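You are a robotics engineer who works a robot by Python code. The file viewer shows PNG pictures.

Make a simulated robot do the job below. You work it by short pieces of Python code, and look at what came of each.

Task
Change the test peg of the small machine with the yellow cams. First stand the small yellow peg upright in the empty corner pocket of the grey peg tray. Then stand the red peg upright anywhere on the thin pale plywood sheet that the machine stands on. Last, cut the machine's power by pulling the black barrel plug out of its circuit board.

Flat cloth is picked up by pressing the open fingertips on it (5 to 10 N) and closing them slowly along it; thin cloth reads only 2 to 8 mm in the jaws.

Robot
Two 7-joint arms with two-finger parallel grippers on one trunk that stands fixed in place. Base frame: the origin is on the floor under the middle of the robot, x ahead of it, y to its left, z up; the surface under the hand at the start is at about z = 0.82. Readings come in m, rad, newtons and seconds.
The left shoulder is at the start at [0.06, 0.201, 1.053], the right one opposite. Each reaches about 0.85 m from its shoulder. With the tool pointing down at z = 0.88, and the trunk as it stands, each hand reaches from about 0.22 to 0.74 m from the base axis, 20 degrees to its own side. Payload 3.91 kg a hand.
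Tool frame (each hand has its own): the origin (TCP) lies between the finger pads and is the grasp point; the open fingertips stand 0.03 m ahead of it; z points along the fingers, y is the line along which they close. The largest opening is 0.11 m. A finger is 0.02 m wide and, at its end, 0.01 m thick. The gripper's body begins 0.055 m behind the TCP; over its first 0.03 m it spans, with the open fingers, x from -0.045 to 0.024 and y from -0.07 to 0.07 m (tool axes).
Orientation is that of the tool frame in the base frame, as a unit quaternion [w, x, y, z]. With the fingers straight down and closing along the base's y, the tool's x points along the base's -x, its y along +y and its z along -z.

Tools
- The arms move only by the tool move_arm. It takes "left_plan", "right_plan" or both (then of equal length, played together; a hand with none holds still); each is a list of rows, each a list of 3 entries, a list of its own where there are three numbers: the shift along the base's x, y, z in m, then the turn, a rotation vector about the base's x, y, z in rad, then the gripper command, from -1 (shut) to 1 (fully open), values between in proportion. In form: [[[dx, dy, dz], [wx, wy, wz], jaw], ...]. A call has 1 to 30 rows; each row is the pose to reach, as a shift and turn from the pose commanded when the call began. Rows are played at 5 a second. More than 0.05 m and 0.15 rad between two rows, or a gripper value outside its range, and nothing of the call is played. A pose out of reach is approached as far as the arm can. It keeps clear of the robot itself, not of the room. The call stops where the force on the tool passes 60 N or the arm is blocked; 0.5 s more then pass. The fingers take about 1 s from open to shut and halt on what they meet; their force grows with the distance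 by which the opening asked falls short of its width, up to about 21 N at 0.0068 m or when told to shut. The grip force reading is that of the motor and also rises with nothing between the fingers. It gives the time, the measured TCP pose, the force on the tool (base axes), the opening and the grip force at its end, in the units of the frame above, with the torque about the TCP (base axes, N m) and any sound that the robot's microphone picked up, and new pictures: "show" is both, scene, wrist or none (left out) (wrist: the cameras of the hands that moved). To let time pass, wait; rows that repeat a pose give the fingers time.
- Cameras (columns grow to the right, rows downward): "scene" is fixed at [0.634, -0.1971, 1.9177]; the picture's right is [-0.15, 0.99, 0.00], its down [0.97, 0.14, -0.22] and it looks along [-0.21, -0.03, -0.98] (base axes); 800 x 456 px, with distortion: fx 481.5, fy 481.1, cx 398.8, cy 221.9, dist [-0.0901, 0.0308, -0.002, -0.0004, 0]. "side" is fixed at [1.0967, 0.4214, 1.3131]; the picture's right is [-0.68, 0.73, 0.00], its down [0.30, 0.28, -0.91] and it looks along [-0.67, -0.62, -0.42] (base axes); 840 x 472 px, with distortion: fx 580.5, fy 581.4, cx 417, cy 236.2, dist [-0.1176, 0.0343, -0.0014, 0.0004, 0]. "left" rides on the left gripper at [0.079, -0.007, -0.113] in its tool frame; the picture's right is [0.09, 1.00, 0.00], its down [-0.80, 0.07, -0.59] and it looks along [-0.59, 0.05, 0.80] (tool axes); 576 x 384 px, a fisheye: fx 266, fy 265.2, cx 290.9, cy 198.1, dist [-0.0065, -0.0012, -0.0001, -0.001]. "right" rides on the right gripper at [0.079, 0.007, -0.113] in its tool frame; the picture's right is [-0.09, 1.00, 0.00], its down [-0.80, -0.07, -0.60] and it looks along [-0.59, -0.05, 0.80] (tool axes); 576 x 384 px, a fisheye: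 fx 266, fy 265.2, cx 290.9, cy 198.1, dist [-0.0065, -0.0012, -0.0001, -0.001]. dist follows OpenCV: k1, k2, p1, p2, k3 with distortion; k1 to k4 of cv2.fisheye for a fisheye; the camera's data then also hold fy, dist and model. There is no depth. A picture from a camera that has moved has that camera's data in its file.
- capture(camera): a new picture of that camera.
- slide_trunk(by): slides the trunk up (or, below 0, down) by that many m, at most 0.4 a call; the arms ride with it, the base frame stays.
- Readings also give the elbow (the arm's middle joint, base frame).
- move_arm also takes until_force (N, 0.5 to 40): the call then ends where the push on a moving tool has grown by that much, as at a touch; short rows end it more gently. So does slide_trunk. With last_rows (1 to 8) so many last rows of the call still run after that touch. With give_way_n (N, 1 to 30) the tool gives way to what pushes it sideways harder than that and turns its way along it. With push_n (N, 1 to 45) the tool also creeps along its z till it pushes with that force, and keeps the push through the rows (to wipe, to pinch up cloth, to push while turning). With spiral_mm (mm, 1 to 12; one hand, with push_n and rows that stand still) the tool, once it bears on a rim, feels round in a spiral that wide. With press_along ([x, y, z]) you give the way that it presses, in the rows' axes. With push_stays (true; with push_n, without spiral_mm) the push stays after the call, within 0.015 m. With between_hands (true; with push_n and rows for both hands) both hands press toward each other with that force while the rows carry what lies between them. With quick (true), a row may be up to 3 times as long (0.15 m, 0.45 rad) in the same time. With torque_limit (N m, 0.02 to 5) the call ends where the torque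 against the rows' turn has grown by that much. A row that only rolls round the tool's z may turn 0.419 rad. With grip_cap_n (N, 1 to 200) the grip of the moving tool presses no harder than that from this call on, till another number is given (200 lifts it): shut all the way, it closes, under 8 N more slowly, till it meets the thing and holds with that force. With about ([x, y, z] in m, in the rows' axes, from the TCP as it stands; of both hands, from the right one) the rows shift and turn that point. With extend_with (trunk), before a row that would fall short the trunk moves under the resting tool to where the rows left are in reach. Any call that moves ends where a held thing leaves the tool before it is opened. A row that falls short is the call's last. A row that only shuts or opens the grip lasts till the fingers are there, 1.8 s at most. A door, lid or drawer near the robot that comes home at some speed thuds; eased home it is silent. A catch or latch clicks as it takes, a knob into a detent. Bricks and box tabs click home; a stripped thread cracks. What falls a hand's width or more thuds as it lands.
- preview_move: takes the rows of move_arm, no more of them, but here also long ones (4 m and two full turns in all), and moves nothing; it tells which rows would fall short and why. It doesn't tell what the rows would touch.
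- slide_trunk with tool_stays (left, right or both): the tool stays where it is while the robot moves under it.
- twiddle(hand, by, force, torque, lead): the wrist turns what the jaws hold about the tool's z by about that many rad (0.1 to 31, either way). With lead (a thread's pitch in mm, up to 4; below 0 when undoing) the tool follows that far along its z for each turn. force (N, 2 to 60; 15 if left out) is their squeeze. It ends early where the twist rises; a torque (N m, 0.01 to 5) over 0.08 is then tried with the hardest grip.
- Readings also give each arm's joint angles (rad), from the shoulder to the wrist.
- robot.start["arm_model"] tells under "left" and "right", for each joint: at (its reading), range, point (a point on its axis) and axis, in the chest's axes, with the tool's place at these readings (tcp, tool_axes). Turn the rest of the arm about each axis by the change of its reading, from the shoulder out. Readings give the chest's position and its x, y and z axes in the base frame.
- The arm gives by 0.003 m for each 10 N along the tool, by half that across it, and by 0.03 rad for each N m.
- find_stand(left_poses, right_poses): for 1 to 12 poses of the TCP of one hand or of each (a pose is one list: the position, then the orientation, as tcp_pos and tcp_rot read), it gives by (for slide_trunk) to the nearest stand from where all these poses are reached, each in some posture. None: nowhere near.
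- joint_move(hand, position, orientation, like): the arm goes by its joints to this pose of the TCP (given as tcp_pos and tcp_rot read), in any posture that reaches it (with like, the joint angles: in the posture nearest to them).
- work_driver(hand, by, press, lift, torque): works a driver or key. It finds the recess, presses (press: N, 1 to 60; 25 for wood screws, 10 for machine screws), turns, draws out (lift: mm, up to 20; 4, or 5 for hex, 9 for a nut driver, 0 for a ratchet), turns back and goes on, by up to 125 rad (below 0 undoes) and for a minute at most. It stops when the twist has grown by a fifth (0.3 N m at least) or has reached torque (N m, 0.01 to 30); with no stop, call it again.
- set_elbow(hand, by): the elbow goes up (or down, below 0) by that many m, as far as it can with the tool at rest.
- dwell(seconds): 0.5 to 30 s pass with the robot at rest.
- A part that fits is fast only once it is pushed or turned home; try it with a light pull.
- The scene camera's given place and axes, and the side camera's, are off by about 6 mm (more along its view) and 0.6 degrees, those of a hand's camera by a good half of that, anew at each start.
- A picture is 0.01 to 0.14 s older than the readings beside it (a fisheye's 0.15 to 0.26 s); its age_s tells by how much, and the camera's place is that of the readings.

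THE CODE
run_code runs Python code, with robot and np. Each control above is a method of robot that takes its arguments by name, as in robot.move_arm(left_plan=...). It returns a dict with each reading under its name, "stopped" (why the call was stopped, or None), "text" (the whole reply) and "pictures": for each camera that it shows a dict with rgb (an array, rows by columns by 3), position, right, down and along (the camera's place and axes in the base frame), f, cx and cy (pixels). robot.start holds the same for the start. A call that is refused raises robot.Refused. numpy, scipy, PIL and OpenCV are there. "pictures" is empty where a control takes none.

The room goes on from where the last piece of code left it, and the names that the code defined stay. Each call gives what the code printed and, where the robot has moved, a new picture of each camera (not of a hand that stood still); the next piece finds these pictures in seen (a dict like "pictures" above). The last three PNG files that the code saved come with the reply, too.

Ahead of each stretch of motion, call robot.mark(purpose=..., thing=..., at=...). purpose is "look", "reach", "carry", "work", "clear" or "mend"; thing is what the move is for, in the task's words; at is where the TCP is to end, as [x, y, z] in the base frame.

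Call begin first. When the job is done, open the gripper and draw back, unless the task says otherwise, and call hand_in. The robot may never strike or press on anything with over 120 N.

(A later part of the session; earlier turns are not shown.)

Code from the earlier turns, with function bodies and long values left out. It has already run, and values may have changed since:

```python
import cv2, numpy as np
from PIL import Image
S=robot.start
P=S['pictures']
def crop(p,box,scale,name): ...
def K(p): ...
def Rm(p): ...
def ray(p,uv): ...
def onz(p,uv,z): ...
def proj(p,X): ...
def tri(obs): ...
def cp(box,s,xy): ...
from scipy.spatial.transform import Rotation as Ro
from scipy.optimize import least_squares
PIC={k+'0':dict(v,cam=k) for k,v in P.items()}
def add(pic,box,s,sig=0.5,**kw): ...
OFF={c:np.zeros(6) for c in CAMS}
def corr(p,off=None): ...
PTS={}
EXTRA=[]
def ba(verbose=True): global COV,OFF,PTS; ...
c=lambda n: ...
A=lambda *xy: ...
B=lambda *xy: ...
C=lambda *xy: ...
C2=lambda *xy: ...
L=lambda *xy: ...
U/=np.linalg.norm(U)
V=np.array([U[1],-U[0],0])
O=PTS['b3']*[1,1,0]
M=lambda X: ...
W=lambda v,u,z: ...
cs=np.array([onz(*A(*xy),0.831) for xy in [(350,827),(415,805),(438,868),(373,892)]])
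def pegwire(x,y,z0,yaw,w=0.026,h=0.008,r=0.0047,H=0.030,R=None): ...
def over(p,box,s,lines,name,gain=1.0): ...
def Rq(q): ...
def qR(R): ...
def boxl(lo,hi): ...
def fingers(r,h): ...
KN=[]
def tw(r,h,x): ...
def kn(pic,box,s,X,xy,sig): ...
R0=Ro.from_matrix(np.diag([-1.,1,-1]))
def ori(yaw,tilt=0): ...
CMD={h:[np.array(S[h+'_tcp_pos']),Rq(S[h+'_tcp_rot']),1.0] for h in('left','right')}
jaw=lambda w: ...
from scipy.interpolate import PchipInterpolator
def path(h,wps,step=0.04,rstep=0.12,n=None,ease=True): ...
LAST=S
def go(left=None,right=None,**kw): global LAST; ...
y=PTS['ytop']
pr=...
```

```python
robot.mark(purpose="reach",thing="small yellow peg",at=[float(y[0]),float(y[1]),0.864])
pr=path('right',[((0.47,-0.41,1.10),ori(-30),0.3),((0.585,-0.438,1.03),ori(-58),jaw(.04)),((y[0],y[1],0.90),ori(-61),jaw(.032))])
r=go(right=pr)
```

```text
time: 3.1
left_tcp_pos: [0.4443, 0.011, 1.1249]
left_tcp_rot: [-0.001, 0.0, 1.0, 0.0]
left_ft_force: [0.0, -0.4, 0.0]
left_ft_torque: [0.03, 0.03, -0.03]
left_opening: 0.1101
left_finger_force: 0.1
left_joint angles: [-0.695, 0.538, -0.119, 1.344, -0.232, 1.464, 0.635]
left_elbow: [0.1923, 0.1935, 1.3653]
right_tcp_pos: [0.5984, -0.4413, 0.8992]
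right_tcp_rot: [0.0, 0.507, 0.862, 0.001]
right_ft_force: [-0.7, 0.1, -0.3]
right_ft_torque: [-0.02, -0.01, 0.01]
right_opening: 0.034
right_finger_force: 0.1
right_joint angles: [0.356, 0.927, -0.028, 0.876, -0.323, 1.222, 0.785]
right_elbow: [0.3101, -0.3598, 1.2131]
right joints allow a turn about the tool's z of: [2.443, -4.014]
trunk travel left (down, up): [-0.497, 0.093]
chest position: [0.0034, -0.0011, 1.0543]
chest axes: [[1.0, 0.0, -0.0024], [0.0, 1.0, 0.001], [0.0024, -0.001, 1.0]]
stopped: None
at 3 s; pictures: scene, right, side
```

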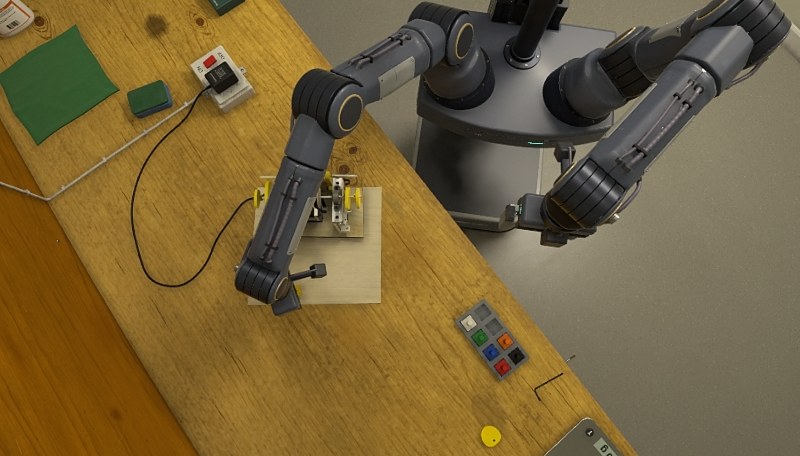

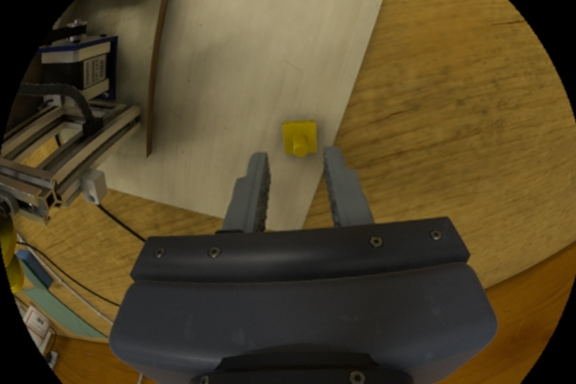

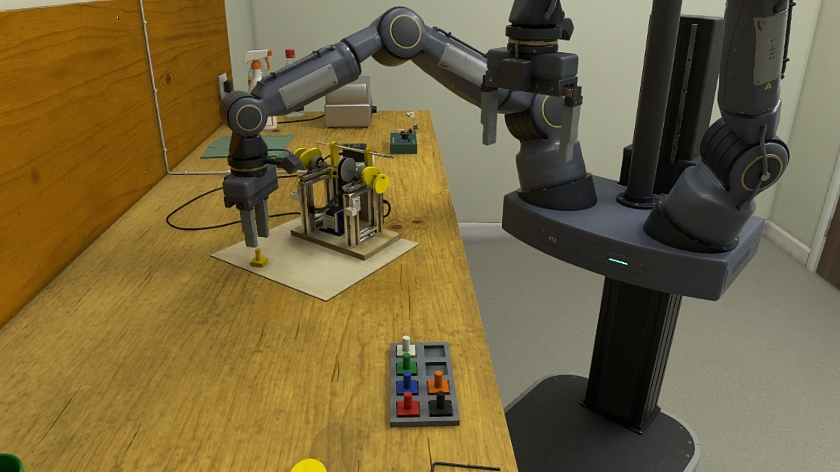

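```python
def keep(n):
    for k,v in seen.items(): PIC[k+str(n)]=dict(v,cam=k)
keep(1); r1=r
over(c('right1'),(235,105,355,185),12,fingers(r,'right')+pegwire(y[0],y[1],0.822,29,w=.025,r=.005),'a.png')
over(c('side1'),(225,215,295,275),16,fingers(r,'right')+pegwire(y[0],y[1],0.822,29,w=.025,r=.005),'b.png')
crop(c('right1'),(270,110,330,170),16,'c.png')
```

```text
at 3 s; pictures: a.png, b.png, c.png
```

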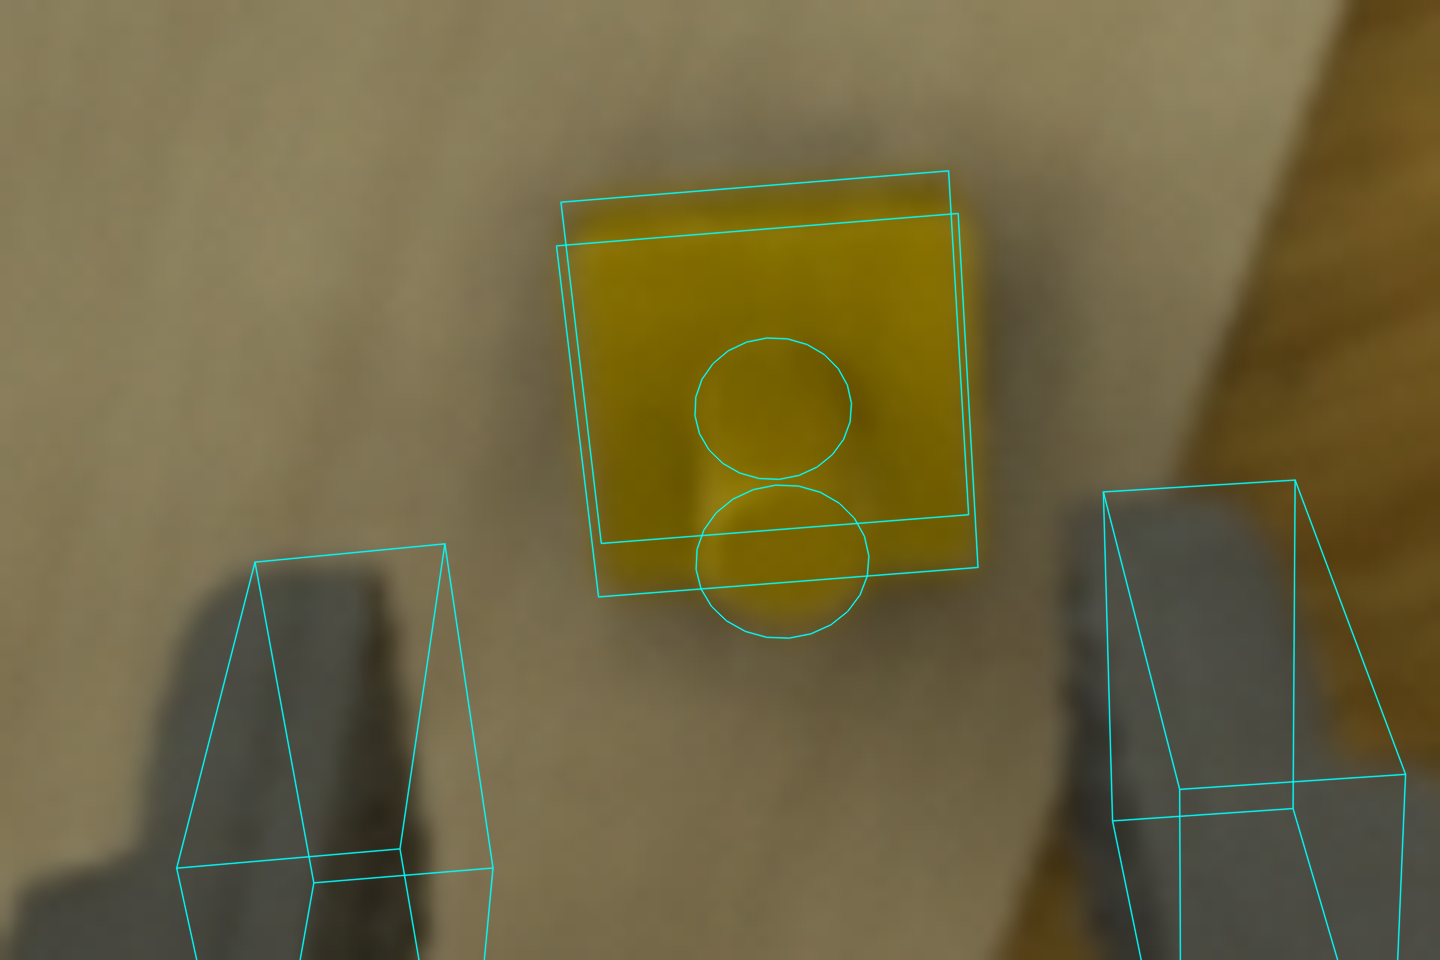

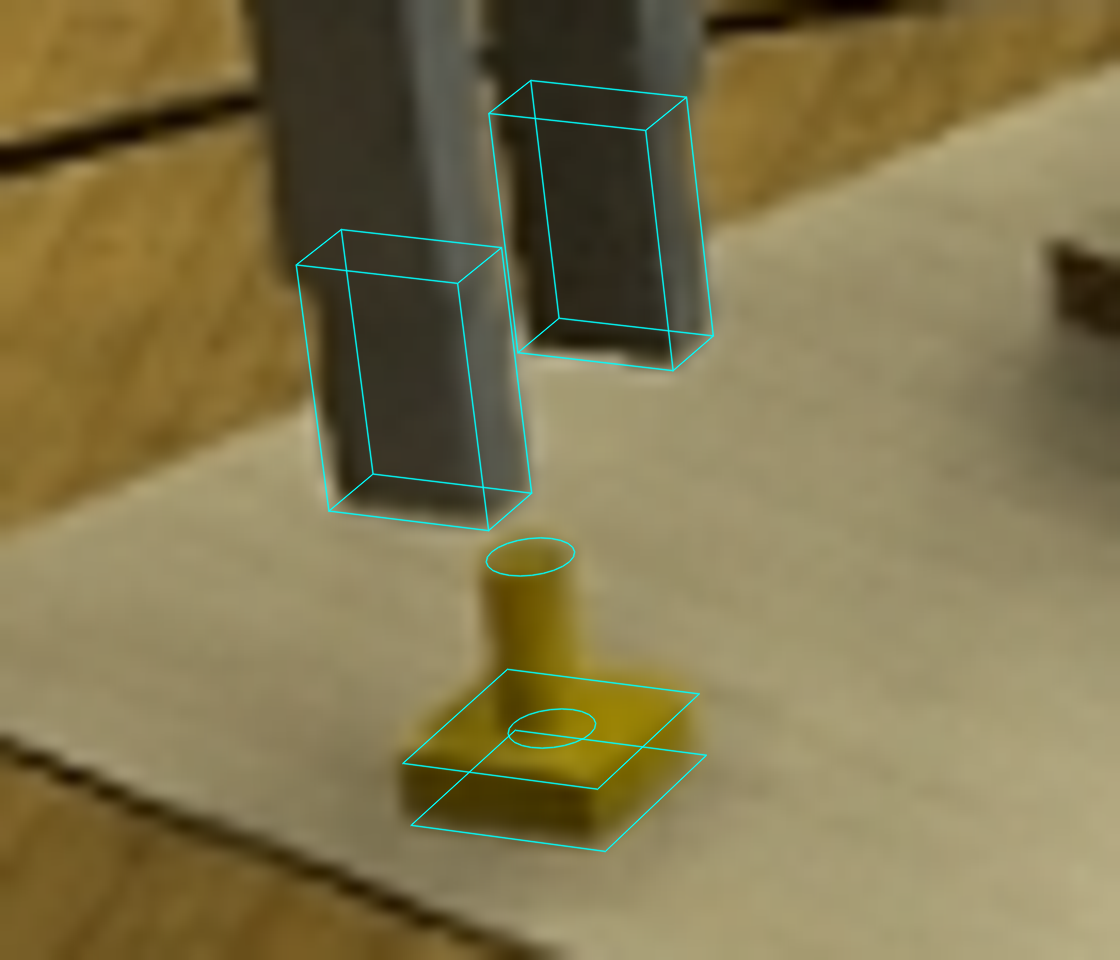

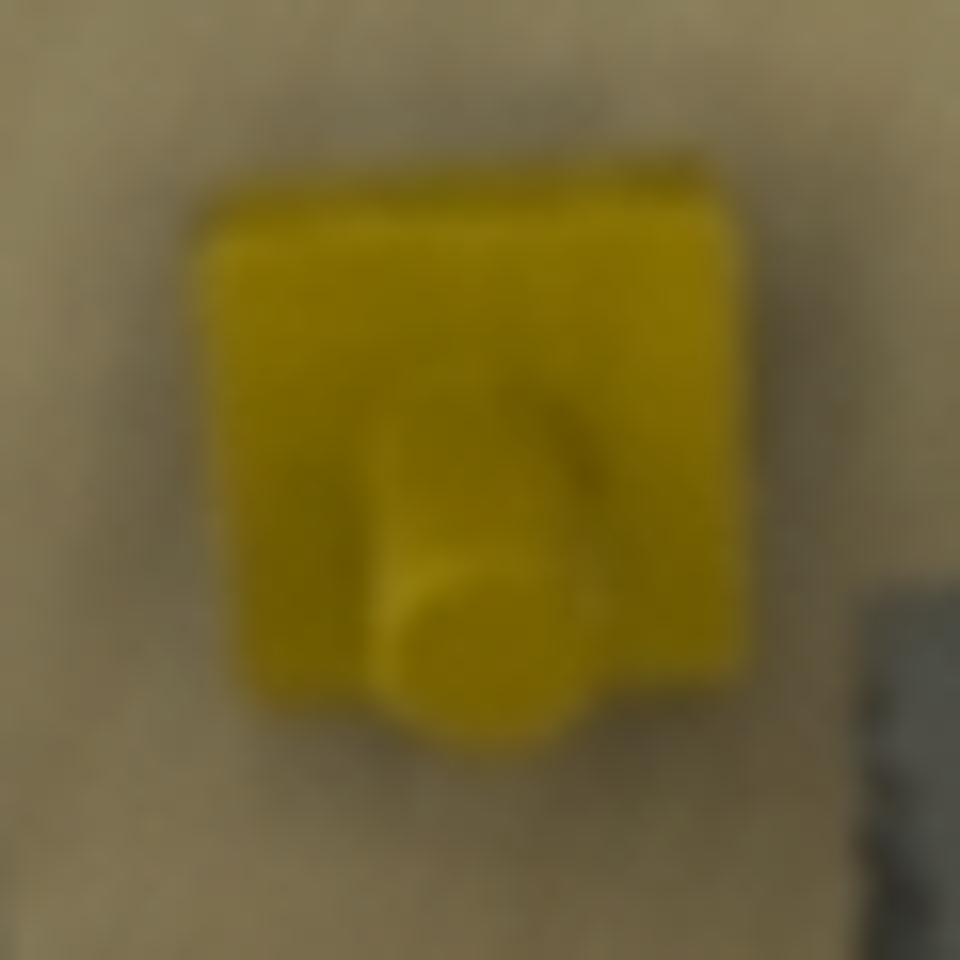

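```python
q=robot.capture(camera='right'); print(q['text'], q.keys())
PIC['right1b']=dict(q['pictures']['right'],cam='right')
print(PIC['right1b']['position'],PIC['right1']['position'],PIC['right1']['along'],PIC['right1b']['along'])
Rt=Rq(S['right_tcp_rot']).as_matrix(); camT=Rt.T@(P['right']['position']-S['right_tcp_pos']); camR=Rt.T@Rm(P['right']); print(camT,camR)
def tool_from_pic(p):
    R=Rm(p)@camR.T; return p['position']-R@camT, Ro.from_matrix(R)
t,R=tool_from_pic(PIC['right1b']); print(t,qR(R),CMD['right'][0])
rr={'right_tcp_pos':t,'right_tcp_rot':qR(R),'right_opening':0.032}
over(c('right1b'),(235,105,355,185),12,fingers(rr,'right')+pegwire(y[0],y[1],0.822,29,w=.025,r=.005),'a.png')
```

```text
taken dict_keys(['stopped', 'text', 'taken', 'pictures'])
[ 0.5665 -0.3703  1.0135] [ 0.5665 -0.3703  1.0135] [ 0.2405 -0.5441 -0.8038] [ 0.2405 -0.5441 -0.8038]
[ 0.0784  0.0086 -0.1139] [[-0.0885 -0.8006 -0.5926]
 [ 0.9961 -0.0693 -0.0551]
 [ 0.003  -0.5951  0.8037]]
[ 0.5972 -0.443   0.8995] [np.float64(0.0005834251602689952), np.float64(0.5077677589447799), np.float64(0.8614931252130216), np.float64(0.001076012072145487)] [ 0.5991 -0.4425  0.9   ]
at 3 s; pictures: a.png
```

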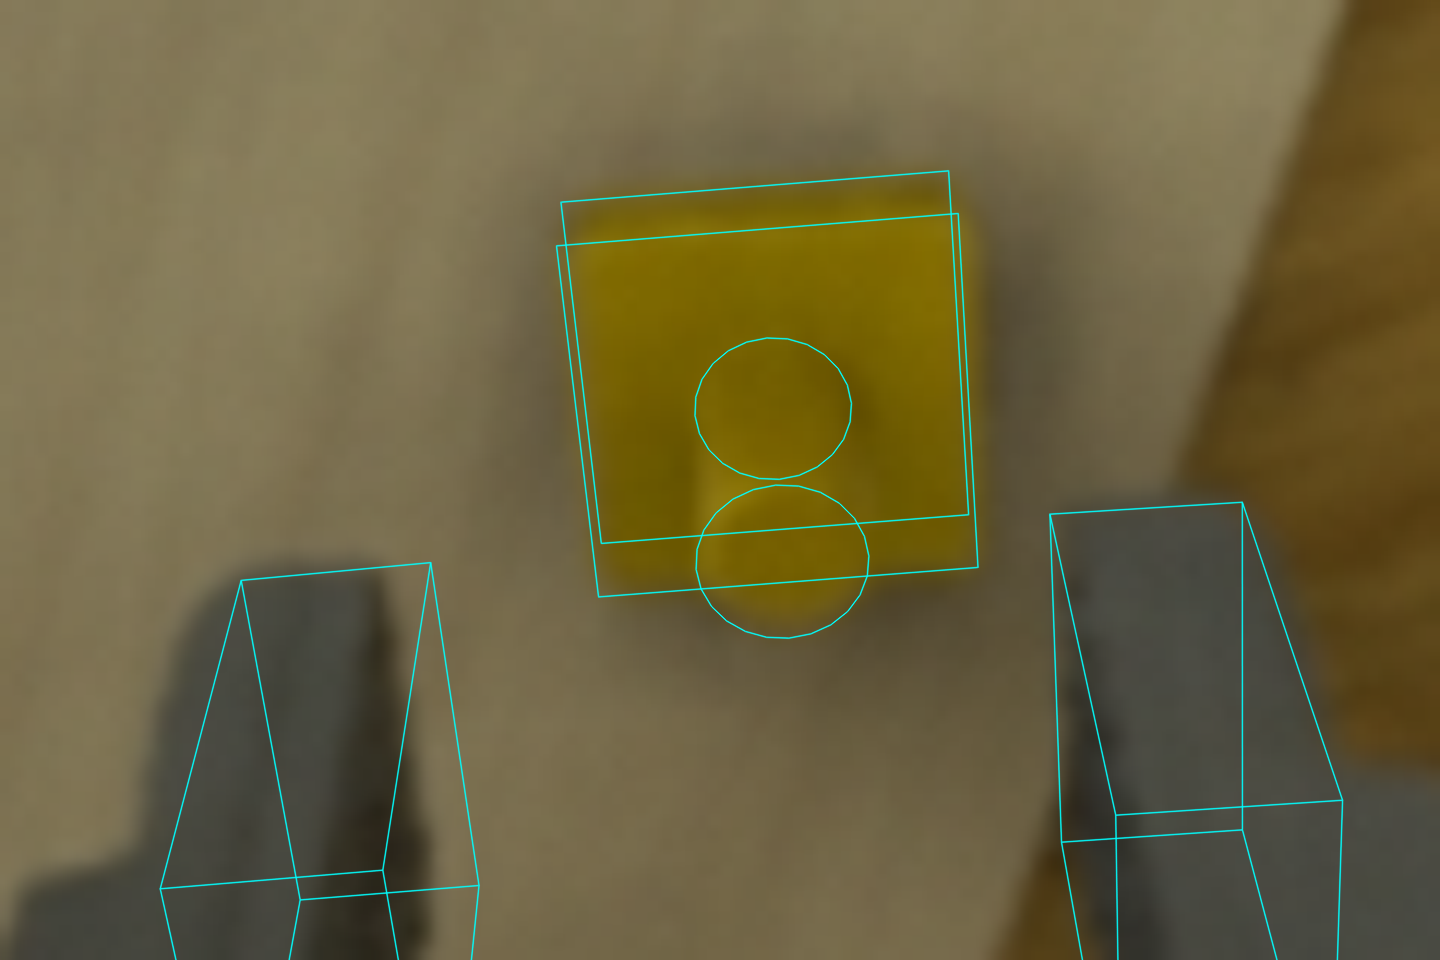

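```python
ty=ori(-61).apply([0,1,0])
g=np.array([y[0],y[1],0.865])+0.002*ty
robot.mark(purpose="reach",thing="small yellow peg",at=g.tolist())
pr=path('right',[(g,ori(-61),jaw(.032))],n=4)
pr.append([pr[-1][0],pr[-1][1],-1.0])
r=go(right=pr)
```

```text
time: 5.9
left_tcp_pos: [0.4443, 0.011, 1.1249]
left_tcp_rot: [-0.001, 0.0, 1.0, 0.0]
left_ft_force: [0.7, 0.1, -0.2]
left_ft_torque: [0.01, 0.04, -0.01]
left_opening: 0.1101
left_finger_force: 0.1
left_joint angles: [-0.695, 0.538, -0.119, 1.344, -0.232, 1.464, 0.635]
left_elbow: [0.1923, 0.1935, 1.3653]
right_tcp_pos: [0.5978, -0.4406, 0.8662]
right_tcp_rot: [-0.001, 0.507, 0.862, 0.0]
right_ft_force: [-0.6, -0.2, -0.2]
right_ft_torque: [0.04, 0.03, 0.02]
right_opening: 0.009
right_finger_force: 20.8
right_joint angles: [0.384, 0.974, -0.002, 0.888, -0.351, 1.164, 0.799]
right_elbow: [0.32, -0.3664, 1.1963]
right joints allow a turn about the tool's z of: [2.443, -4.014]
trunk travel left (down, up): [-0.497, 0.093]
chest position: [0.0033, -0.0011, 1.0542]
chest axes: [[1.0, 0.0, -0.0023], [0.0, 1.0, 0.001], [0.0023, -0.001, 1.0]]
stopped: None
at 6 s; pictures: scene, right, side
```

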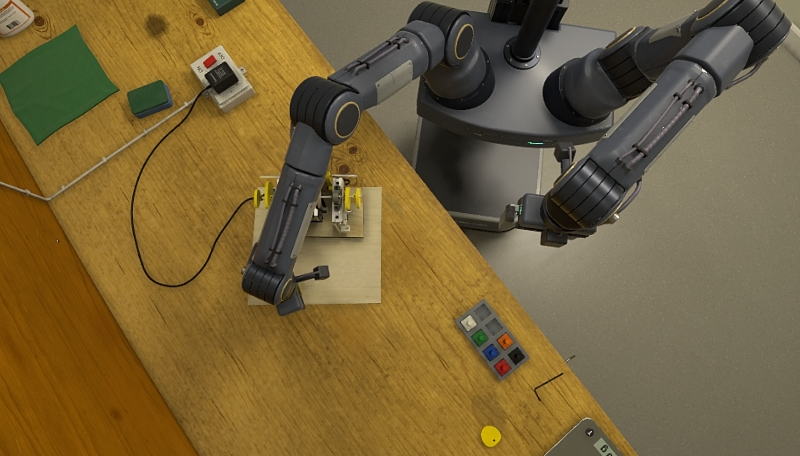

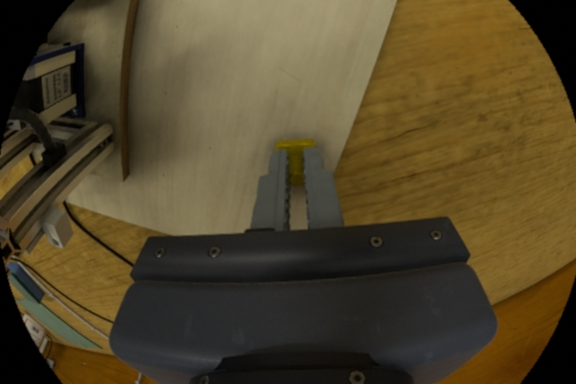

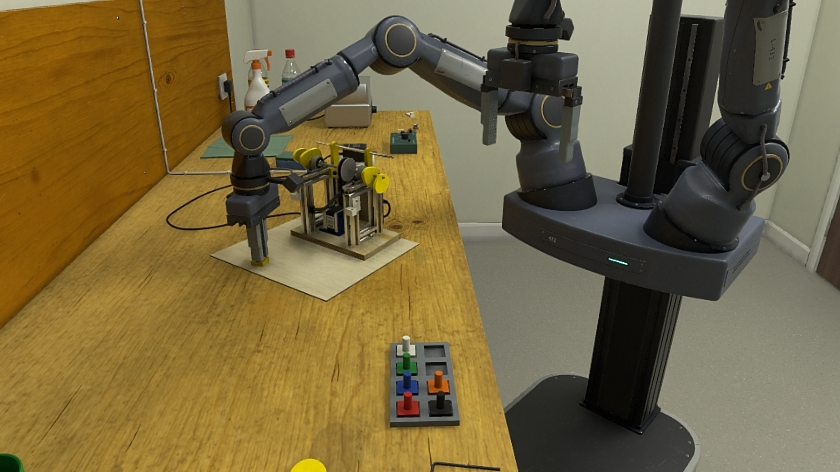

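```python
keep(2); r2=r
pk=np.mean([PTS['p%d'%i] for i in(1,2,3,4)],axis=0); print(pk)
pr=path('right',[((g[0],g[1]+0.005,0.905),ori(-61),-1),((0.595,-0.33,0.945),ori(-57),-1),((pk[0],pk[1]-0.04,0.94),ori(-46),-1),((pk[0],pk[1],0.897),ori(-45),-1)])
pl=path('left',[((0.40,0.26,1.125),ori(0),1)],n=10); pl+=[pl[-1]]*(len(pr)-len(pl))
print(len(pr)); pv=robot.preview_move(right_plan=pr,left_plan=pl)['text']; print(pv)
if 'every row' in pv:
    robot.mark(purpose="carry",thing="small yellow peg",at=[float(pk[0]),float(pk[1]),0.866])
    r=go(left=pl,right=pr)
```

```text
[ 0.5836 -0.0232  0.828 ]
14
every row is in reach
time: 9.8
left_tcp_pos: [0.401, 0.2624, 1.126]
left_tcp_rot: [-0.001, 0.0, 1.0, -0.001]
left_ft_force: [-0.3, -0.6, -0.2]
left_ft_torque: [0.01, 0.01, 0.0]
left_opening: 0.1101
left_finger_force: 0.1
left_joint angles: [-0.367, 0.103, -0.278, 1.648, -0.325, 1.436, 0.141]
left_elbow: [0.0909, 0.3074, 1.3701]
right_tcp_pos: [0.5819, -0.0213, 0.8976]
right_tcp_rot: [0.003, 0.385, 0.923, -0.001]
right_ft_force: [0.6, 0.0, -0.8]
right_ft_torque: [0.03, 0.03, 0.0]
right_opening: 0.0091
right_finger_force: 21.0
right_joint angles: [-0.325, 1.063, 0.042, 1.119, -0.414, 1.117, 1.347]
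right_elbow: [0.3413, -0.1693, 1.24]
left joints allow a turn about the tool's z of: [3.142, -2.793]
right joints allow a turn about the tool's z of: [2.269, -4.538]
trunk travel left (down, up): [-0.497, 0.093]
chest position: [0.0029, 0.001, 1.0539]
chest axes: [[1.0, 0.0, -0.002], [0.0, 1.0, -0.0006], [0.002, 0.0006, 1.0]]
stopped: None
at 10 s; pictures: scene, right, left, side
```

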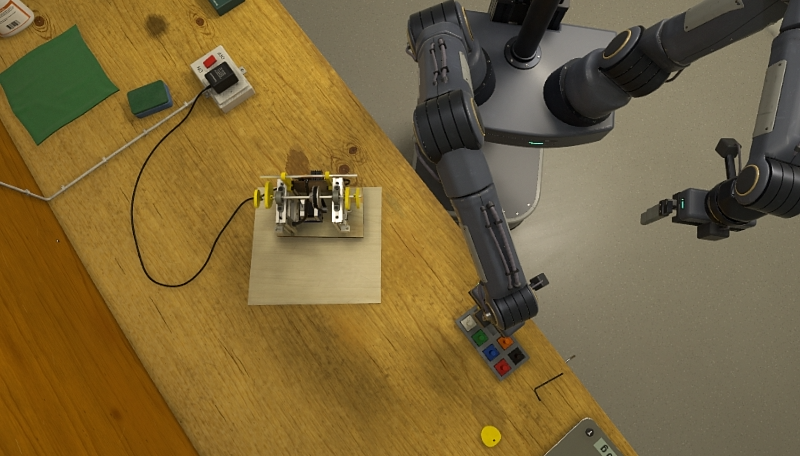

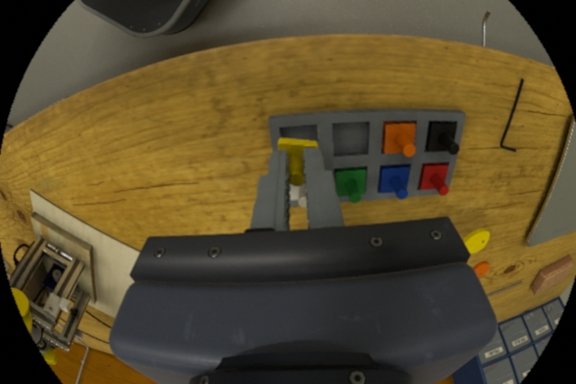

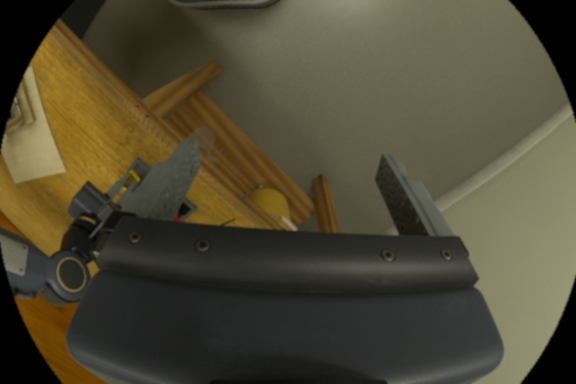

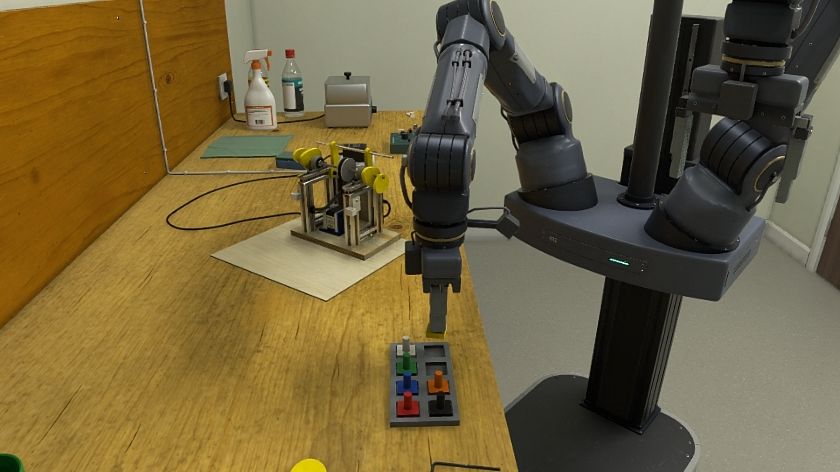

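```python
keep(3); r3=r
crop(c('right3'),(260,100,380,210),12,'a.png')
crop(c('side3'),(385,300,465,380),14,'b.png')
crop(c('right2'),(260,100,380,210),12,'c.png')
```

```text
at 10 s; pictures: a.png, b.png, c.png
```

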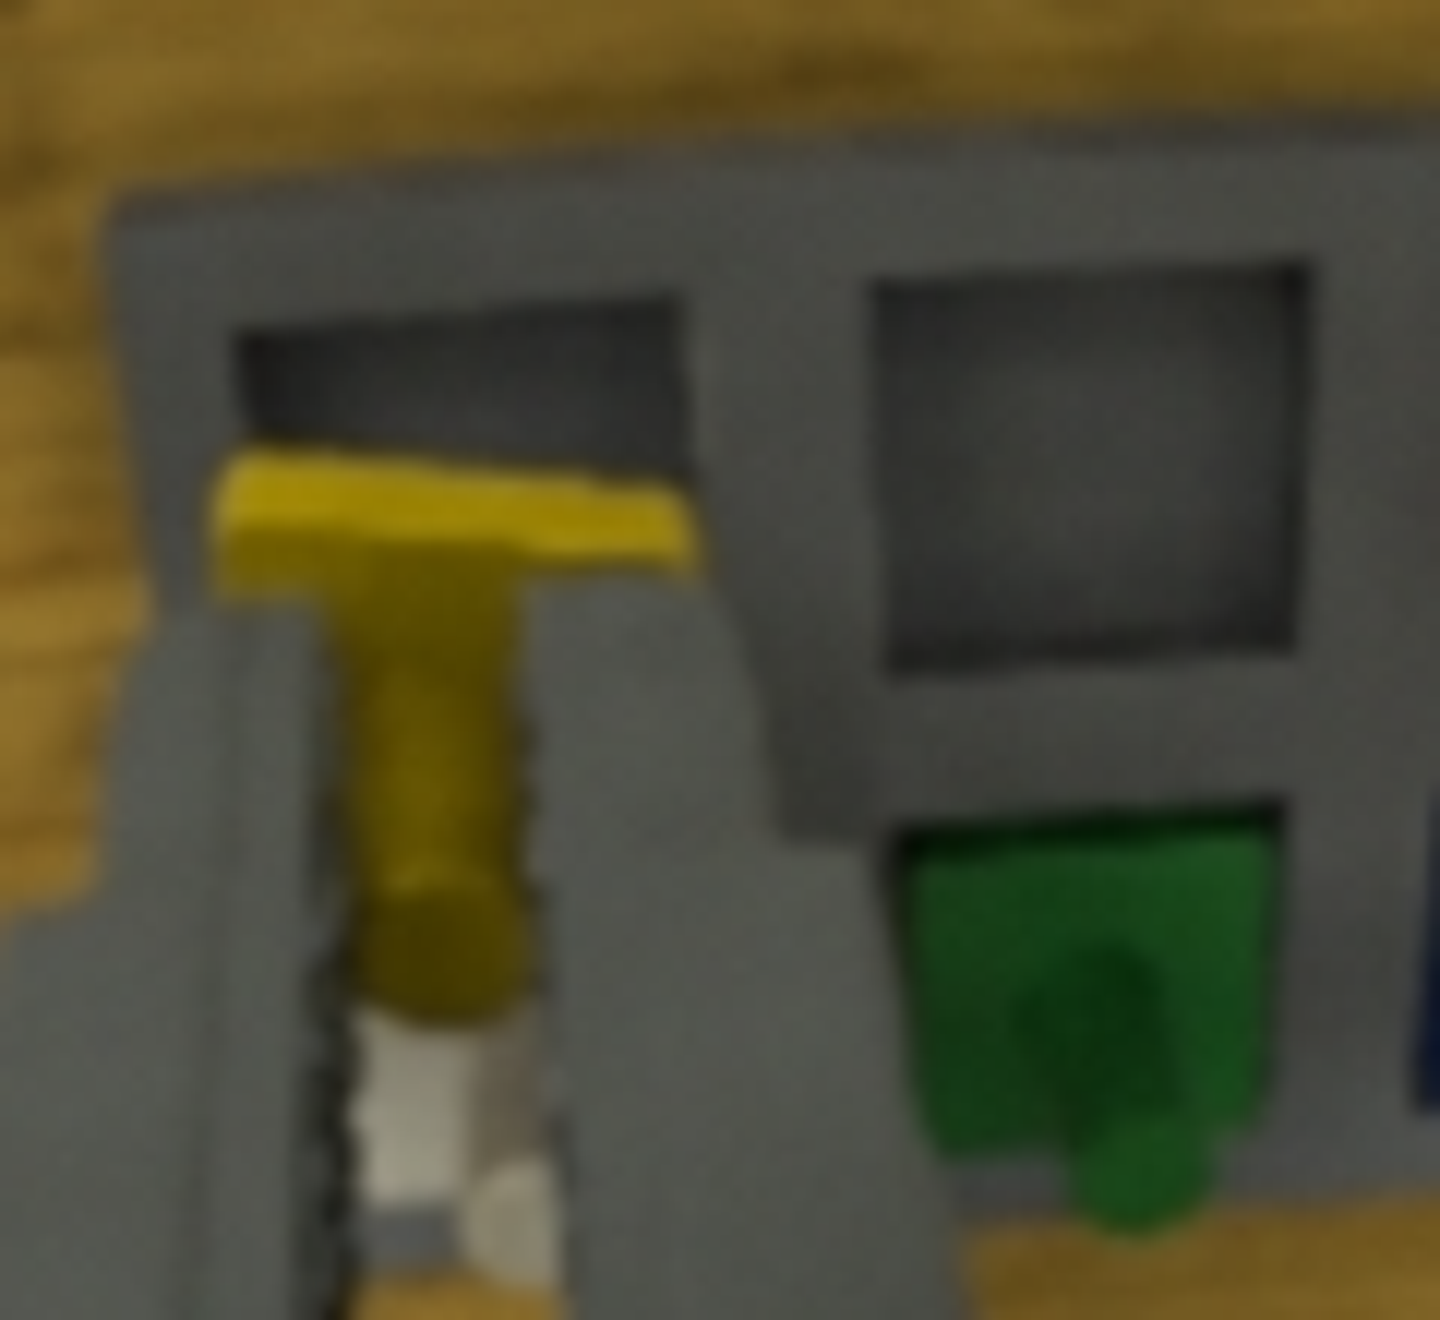

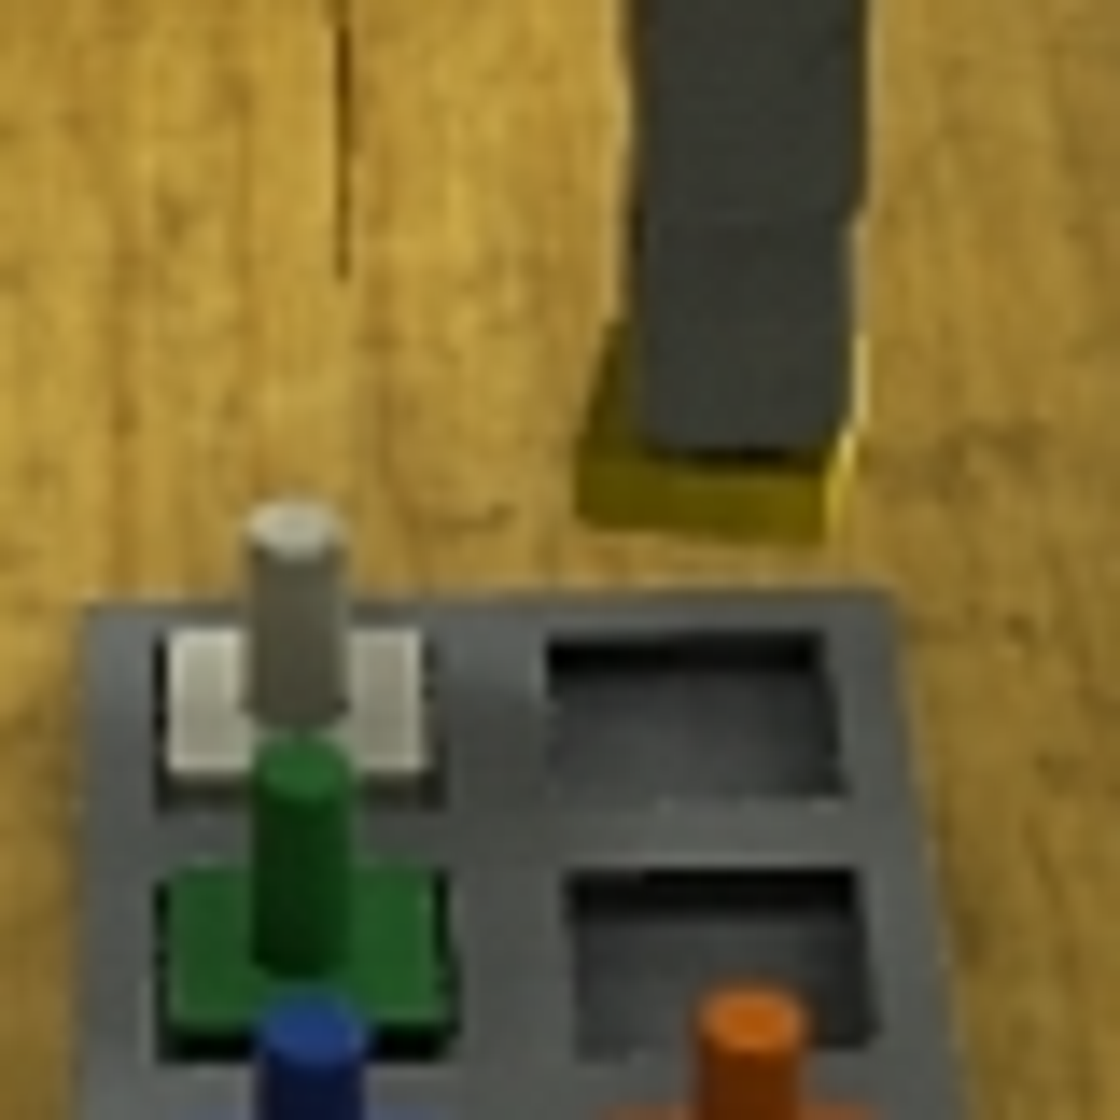

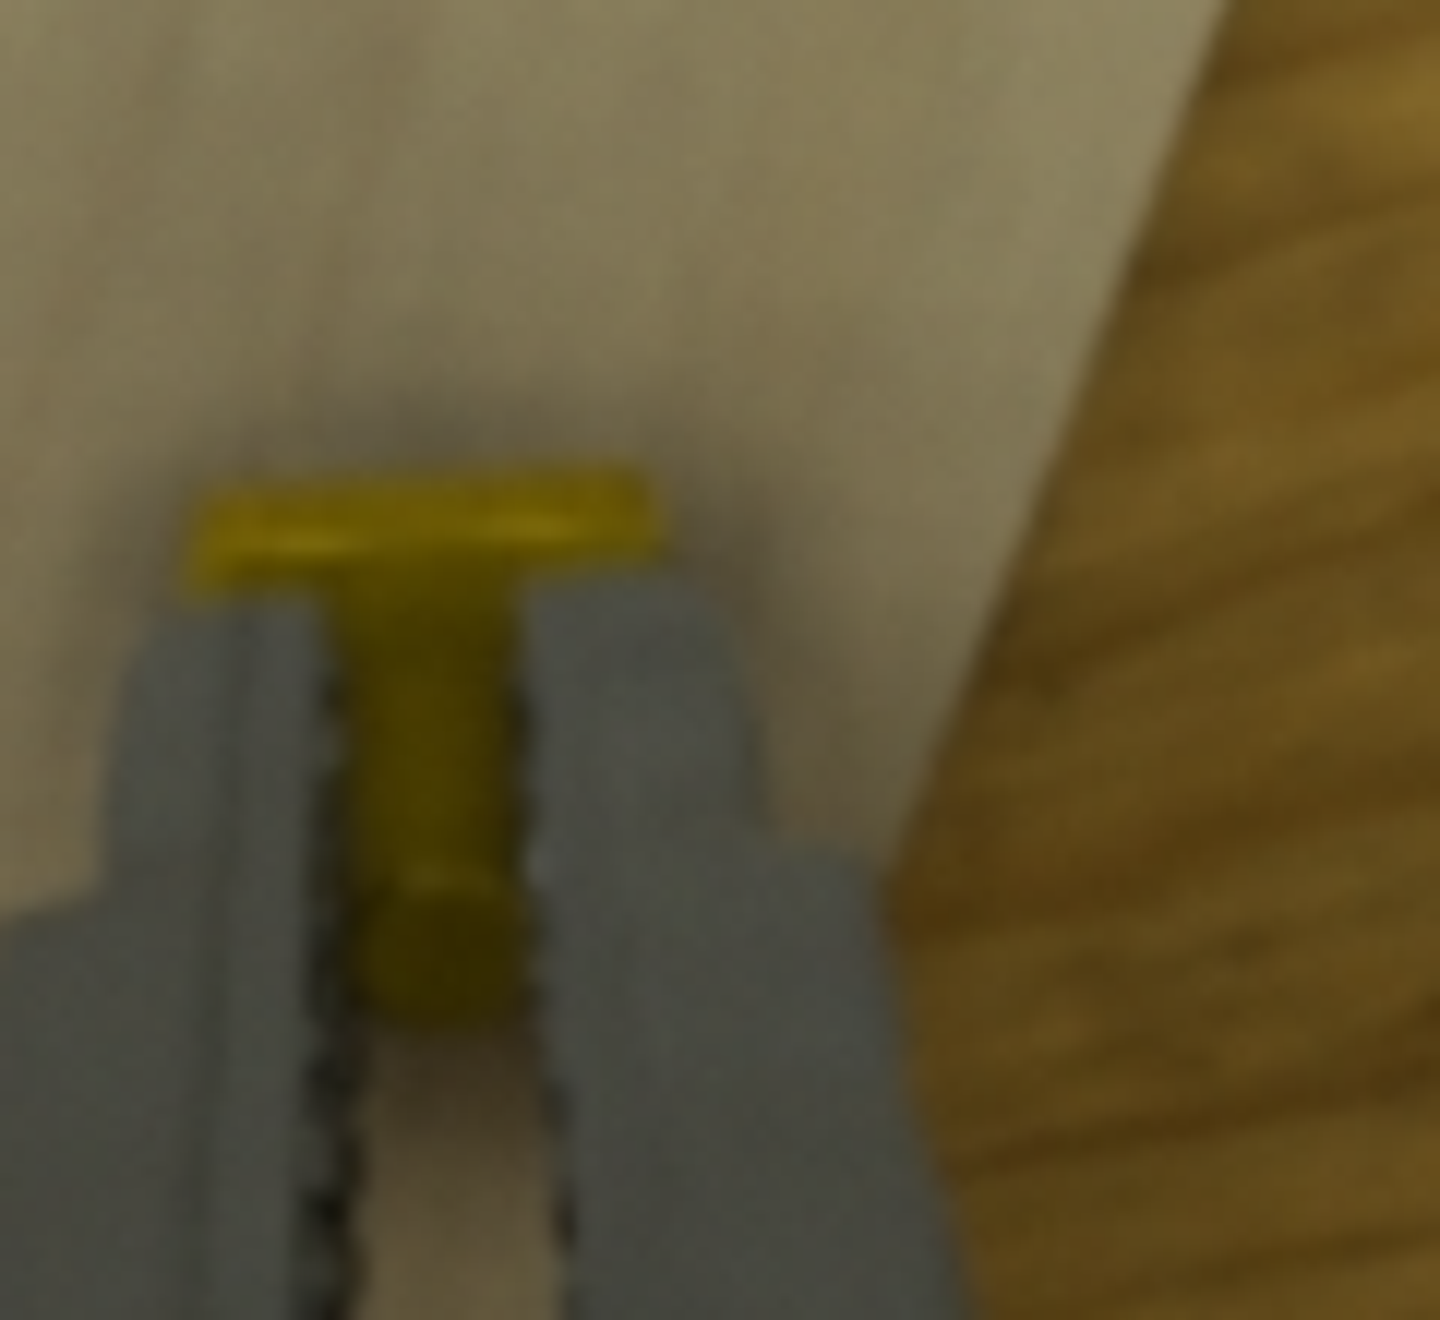

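```python
add('right3',(260,100),12,sig=0.4,p1=(230,333),p2=(682,287),t1=(100,222),gtop=(1140,1175),wtop=(538,1222),q1=(868,282),q2=(1315,257),q3=(1298,652),q4=(887,680))
add('side3',(385,300),14,sig=0.4,q1=(860,868),q2=(882,1045),q3=(578,1055),q4=(563,872))
add('scene0',(445,290),10,q1=(497,275),q2=(581,375),q3=(484,459),q4=(401,355))
add('right1',(270,110),16,sig=0.5,ytop=(492,650))
ba(False)
for n in ['p1','p2','p3','p4','q1','q2','q3','q4','wtop','gtop','rtop','s2']: print(n,PTS[n])
print(OFF)
pk=np.mean([PTS['p%d'%i] for i in(1,2,3,4)],axis=0); print(pk)
d=PTS['t2']-PTS['t1']+PTS['t3']-PTS['t4']; tyaw=np.degrees(np.arctan2(d[1],d[0])); print(tyaw)
# peg model: local x along tray long axis (toward side camera), local y toward wrist camera
w=.0125
ob=[('right3',(260,100),12,(-w,w,0),(228,445)),('right3',(260,100),12,(w,w,0),(685,487)),('right3',(260,100),12,(-w,w,.008),(222,522)),('right3',(260,100),12,(w,w,.008),(700,565)),('right3',(260,100),12,(0,0,.030),(445,945)),
('side3',(385,300),14,(w,-w,0),(577,523)),('side3',(385,300),14,(w,w,0),(832,542)),('side3',(385,300),14,(w,-w,.008),(577,457))]
def f(x):
    R=Ro.from_euler('z',x[3],degrees=True)
    return np.concatenate([proj(c(p),R.apply(X)+x[:3])[0]-cp(b,s,xy) for p,b,s,X,xy in ob])
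s=least_squares(f,[pk[0],pk[1],.853,36],x_scale=[.001,.001,.001,1]); pg=s.x; print(pg,s.fun.round(1))
pkl=[np.array([PTS[n] for n in['p1','p2','p3','p4','p1']])]
q=robot.capture(camera='right'); PIC['right3b']=dict(q['pictures']['right'],cam='right')
over(c('right3b'),(260,100,380,210),12,pkl+pegwire(*pg,w=.025,r=.005),'a.png')
over(c('side3'),(385,300,465,380),14,pkl+pegwire(*pg,w=.025,r=.005),'b.png')
print(CMD['right'][0])
```

```text
p1 [ 0.565  -0.0239  0.829 ]
p2 [ 0.5844 -0.0037  0.8289]
p3 [ 0.6045 -0.0235  0.8289]
p4 [ 0.5845 -0.0436  0.829 ]
q1 [0.5929 0.0044 0.8293]
q2 [0.6129 0.0249 0.8299]
q3 [0.6333 0.0048 0.8296]
q4 [ 0.6134 -0.0153  0.8298]
wtop [ 0.6132 -0.0517  0.8526]
gtop [ 0.6411 -0.0236  0.8526]
rtop [0.6966 0.0322 0.8525]
s2 [ 0.5958 -0.2509  0.8227]
{'scene': array([-0.0037,  0.0006,  0.0105, -0.0109, -0.0015,  0.0035]), 'side': array([-0.0004, -0.0031,  0.0052, -0.0013, -0.0033, -0.0028]), 'left': array([ 0.0003,  0.0004,  0.007 , -0.0042,  0.0005, -0.0006]), 'right': array([-0.0049, -0.0012, -0.0057, -0.0062, -0.0033,  0.0031])}
[ 0.5846 -0.0237  0.829 ]
44.89871188412151
[ 0.5805 -0.0236  0.8567 33.4563] [ 0.   0.3  0.1  0.6  0.  -1.  -0.1 -0.6 -0.3  1.4  0.4  0.3  0.3  0.7
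  0.5  0.2]
[ 0.5836 -0.0232  0.897 ]
at 10 s; pictures: a.png, b.png
```

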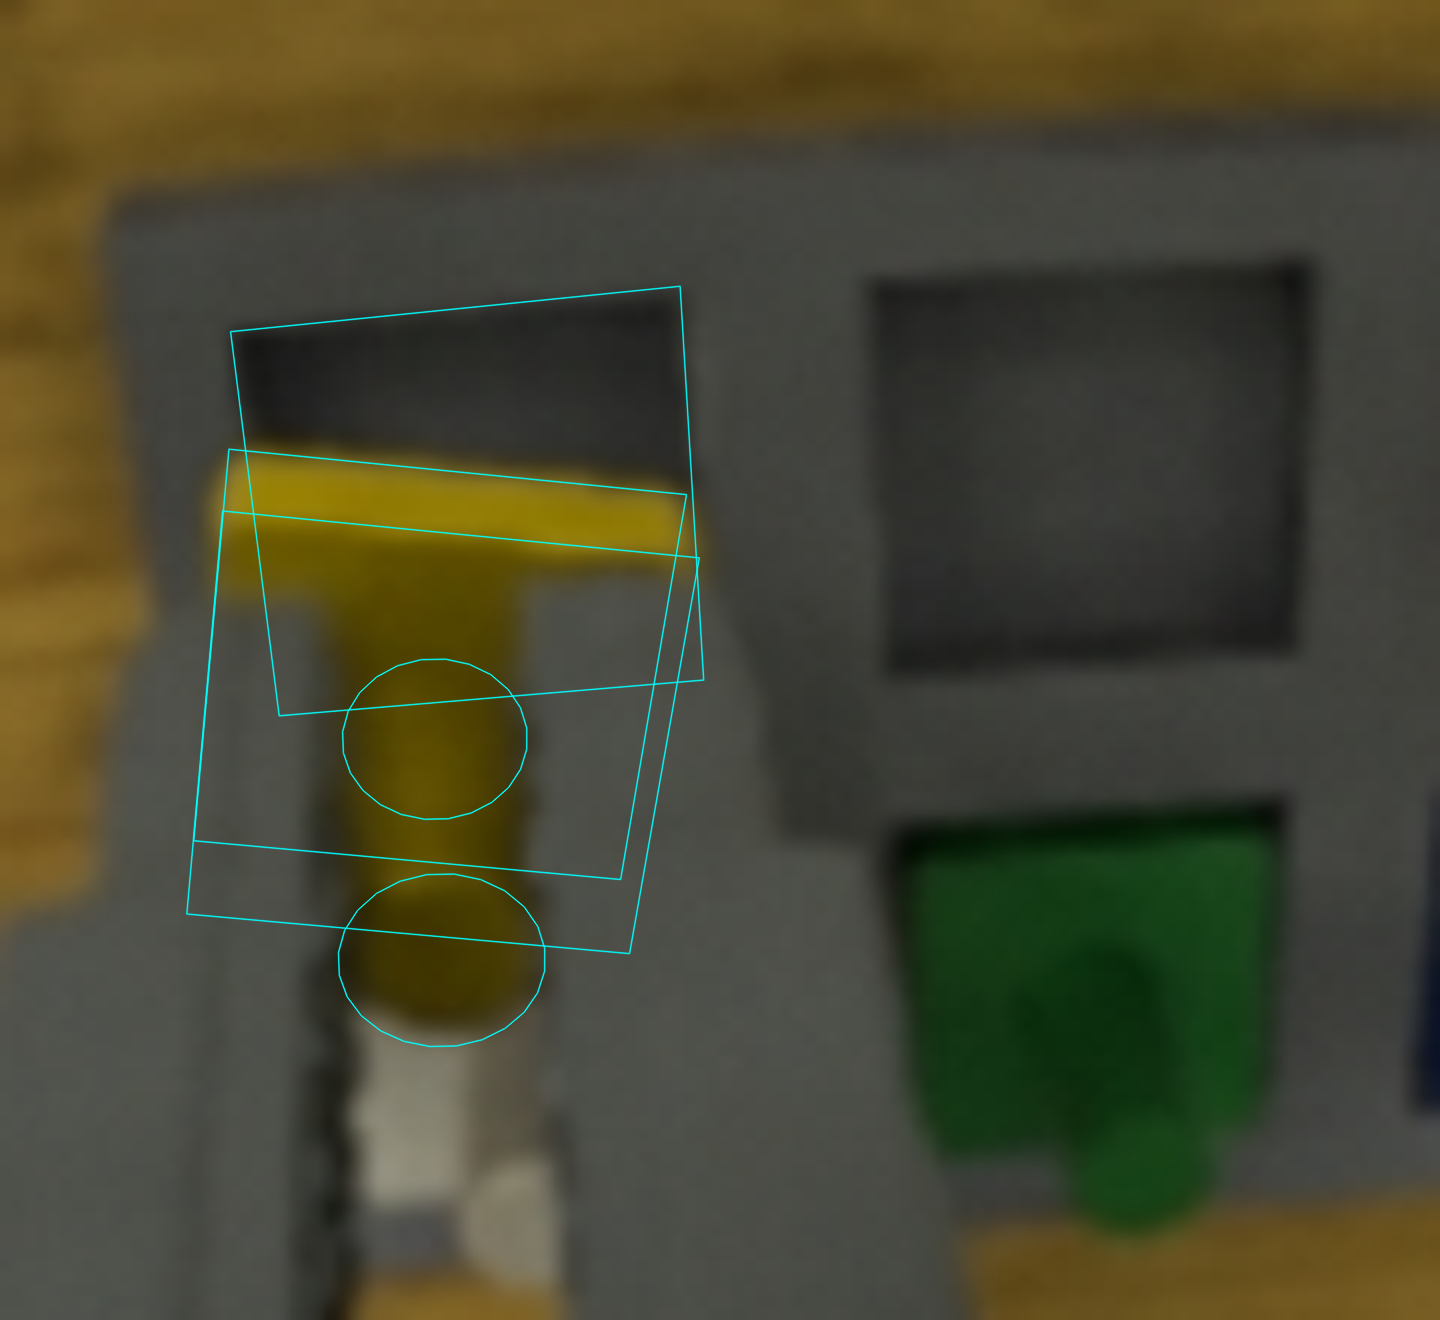

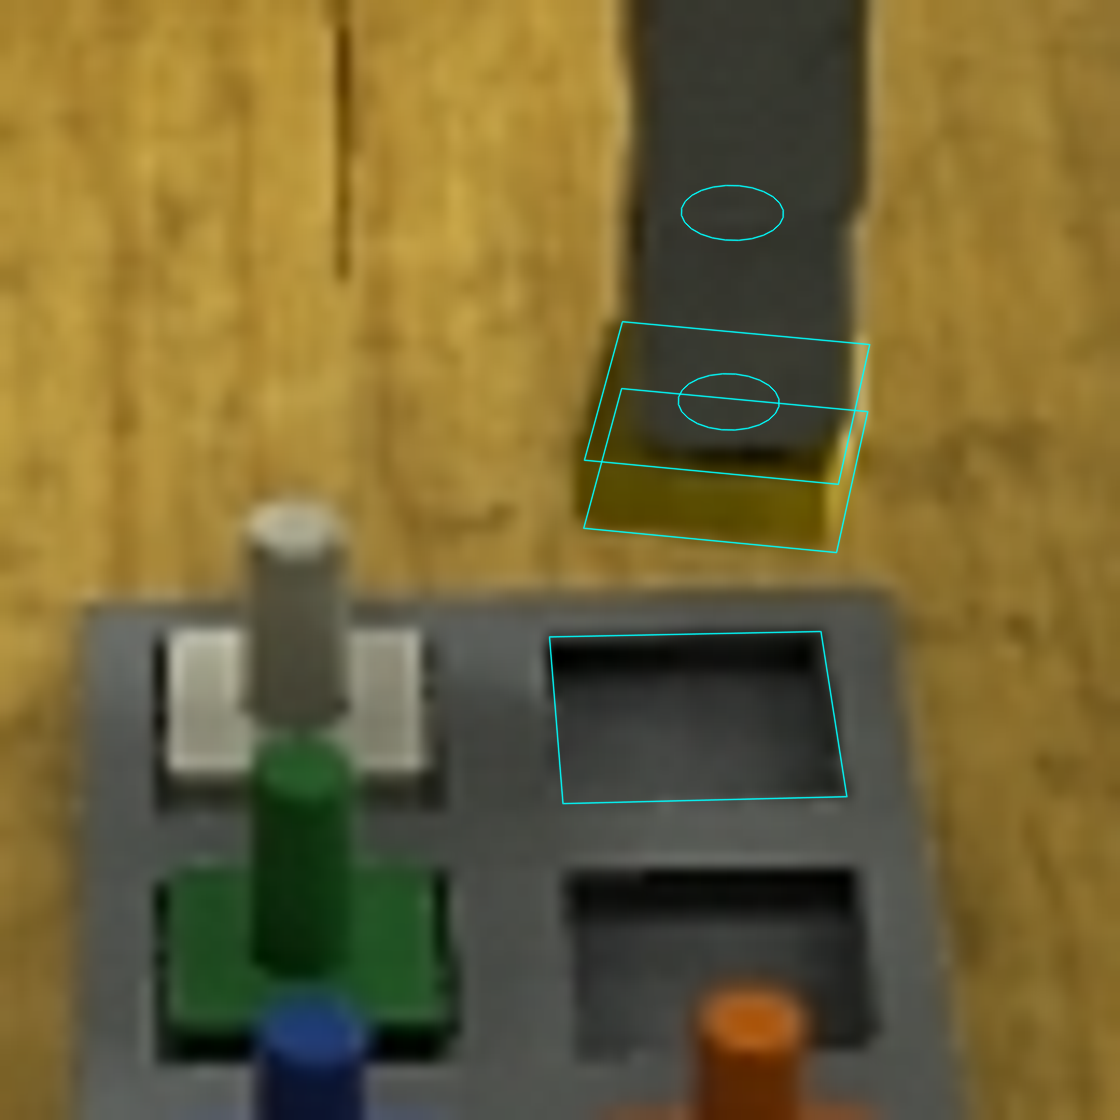

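```python
t=CMD['right'][0]+[0.0037,0.0003,-0.024]
pr=path('right',[(t,ori(-34),-1)],n=4)
r=go(right=pr)
```

```text
time: 11.0
left_tcp_pos: [0.401, 0.2624, 1.1261]
left_tcp_rot: [-0.001, 0.0, 1.0, -0.001]
left_ft_force: [0.3, -0.2, -0.3]
left_ft_torque: [0.01, -0.02, -0.01]
left_opening: 0.1101
left_finger_force: 0.1
left_joint angles: [-0.367, 0.101, -0.278, 1.646, -0.325, 1.438, 0.141]
left_elbow: [0.0909, 0.3074, 1.3701]
right_tcp_pos: [0.5865, -0.0219, 0.874]
right_tcp_rot: [0.0, 0.292, 0.956, -0.002]
right_ft_force: [-0.8, -0.3, 0.2]
right_ft_torque: [0.03, -0.02, 0.0]
right_opening: 0.0091
right_finger_force: 20.5
right_joint angles: [-0.278, 1.11, 0.101, 1.103, -0.482, 1.1, 1.18]
right_elbow: [0.3491, -0.1732, 1.222]
right joints allow a turn about the tool's z of: [2.443, -4.363]
trunk travel left (down, up): [-0.497, 0.093]
chest position: [0.003, 0.0011, 1.0535]
chest axes: [[1.0, 0.0, -0.0021], [0.0, 1.0, -0.0006], [0.0021, 0.0006, 1.0]]
stopped: None
at 11 s; pictures: scene, right, side
```

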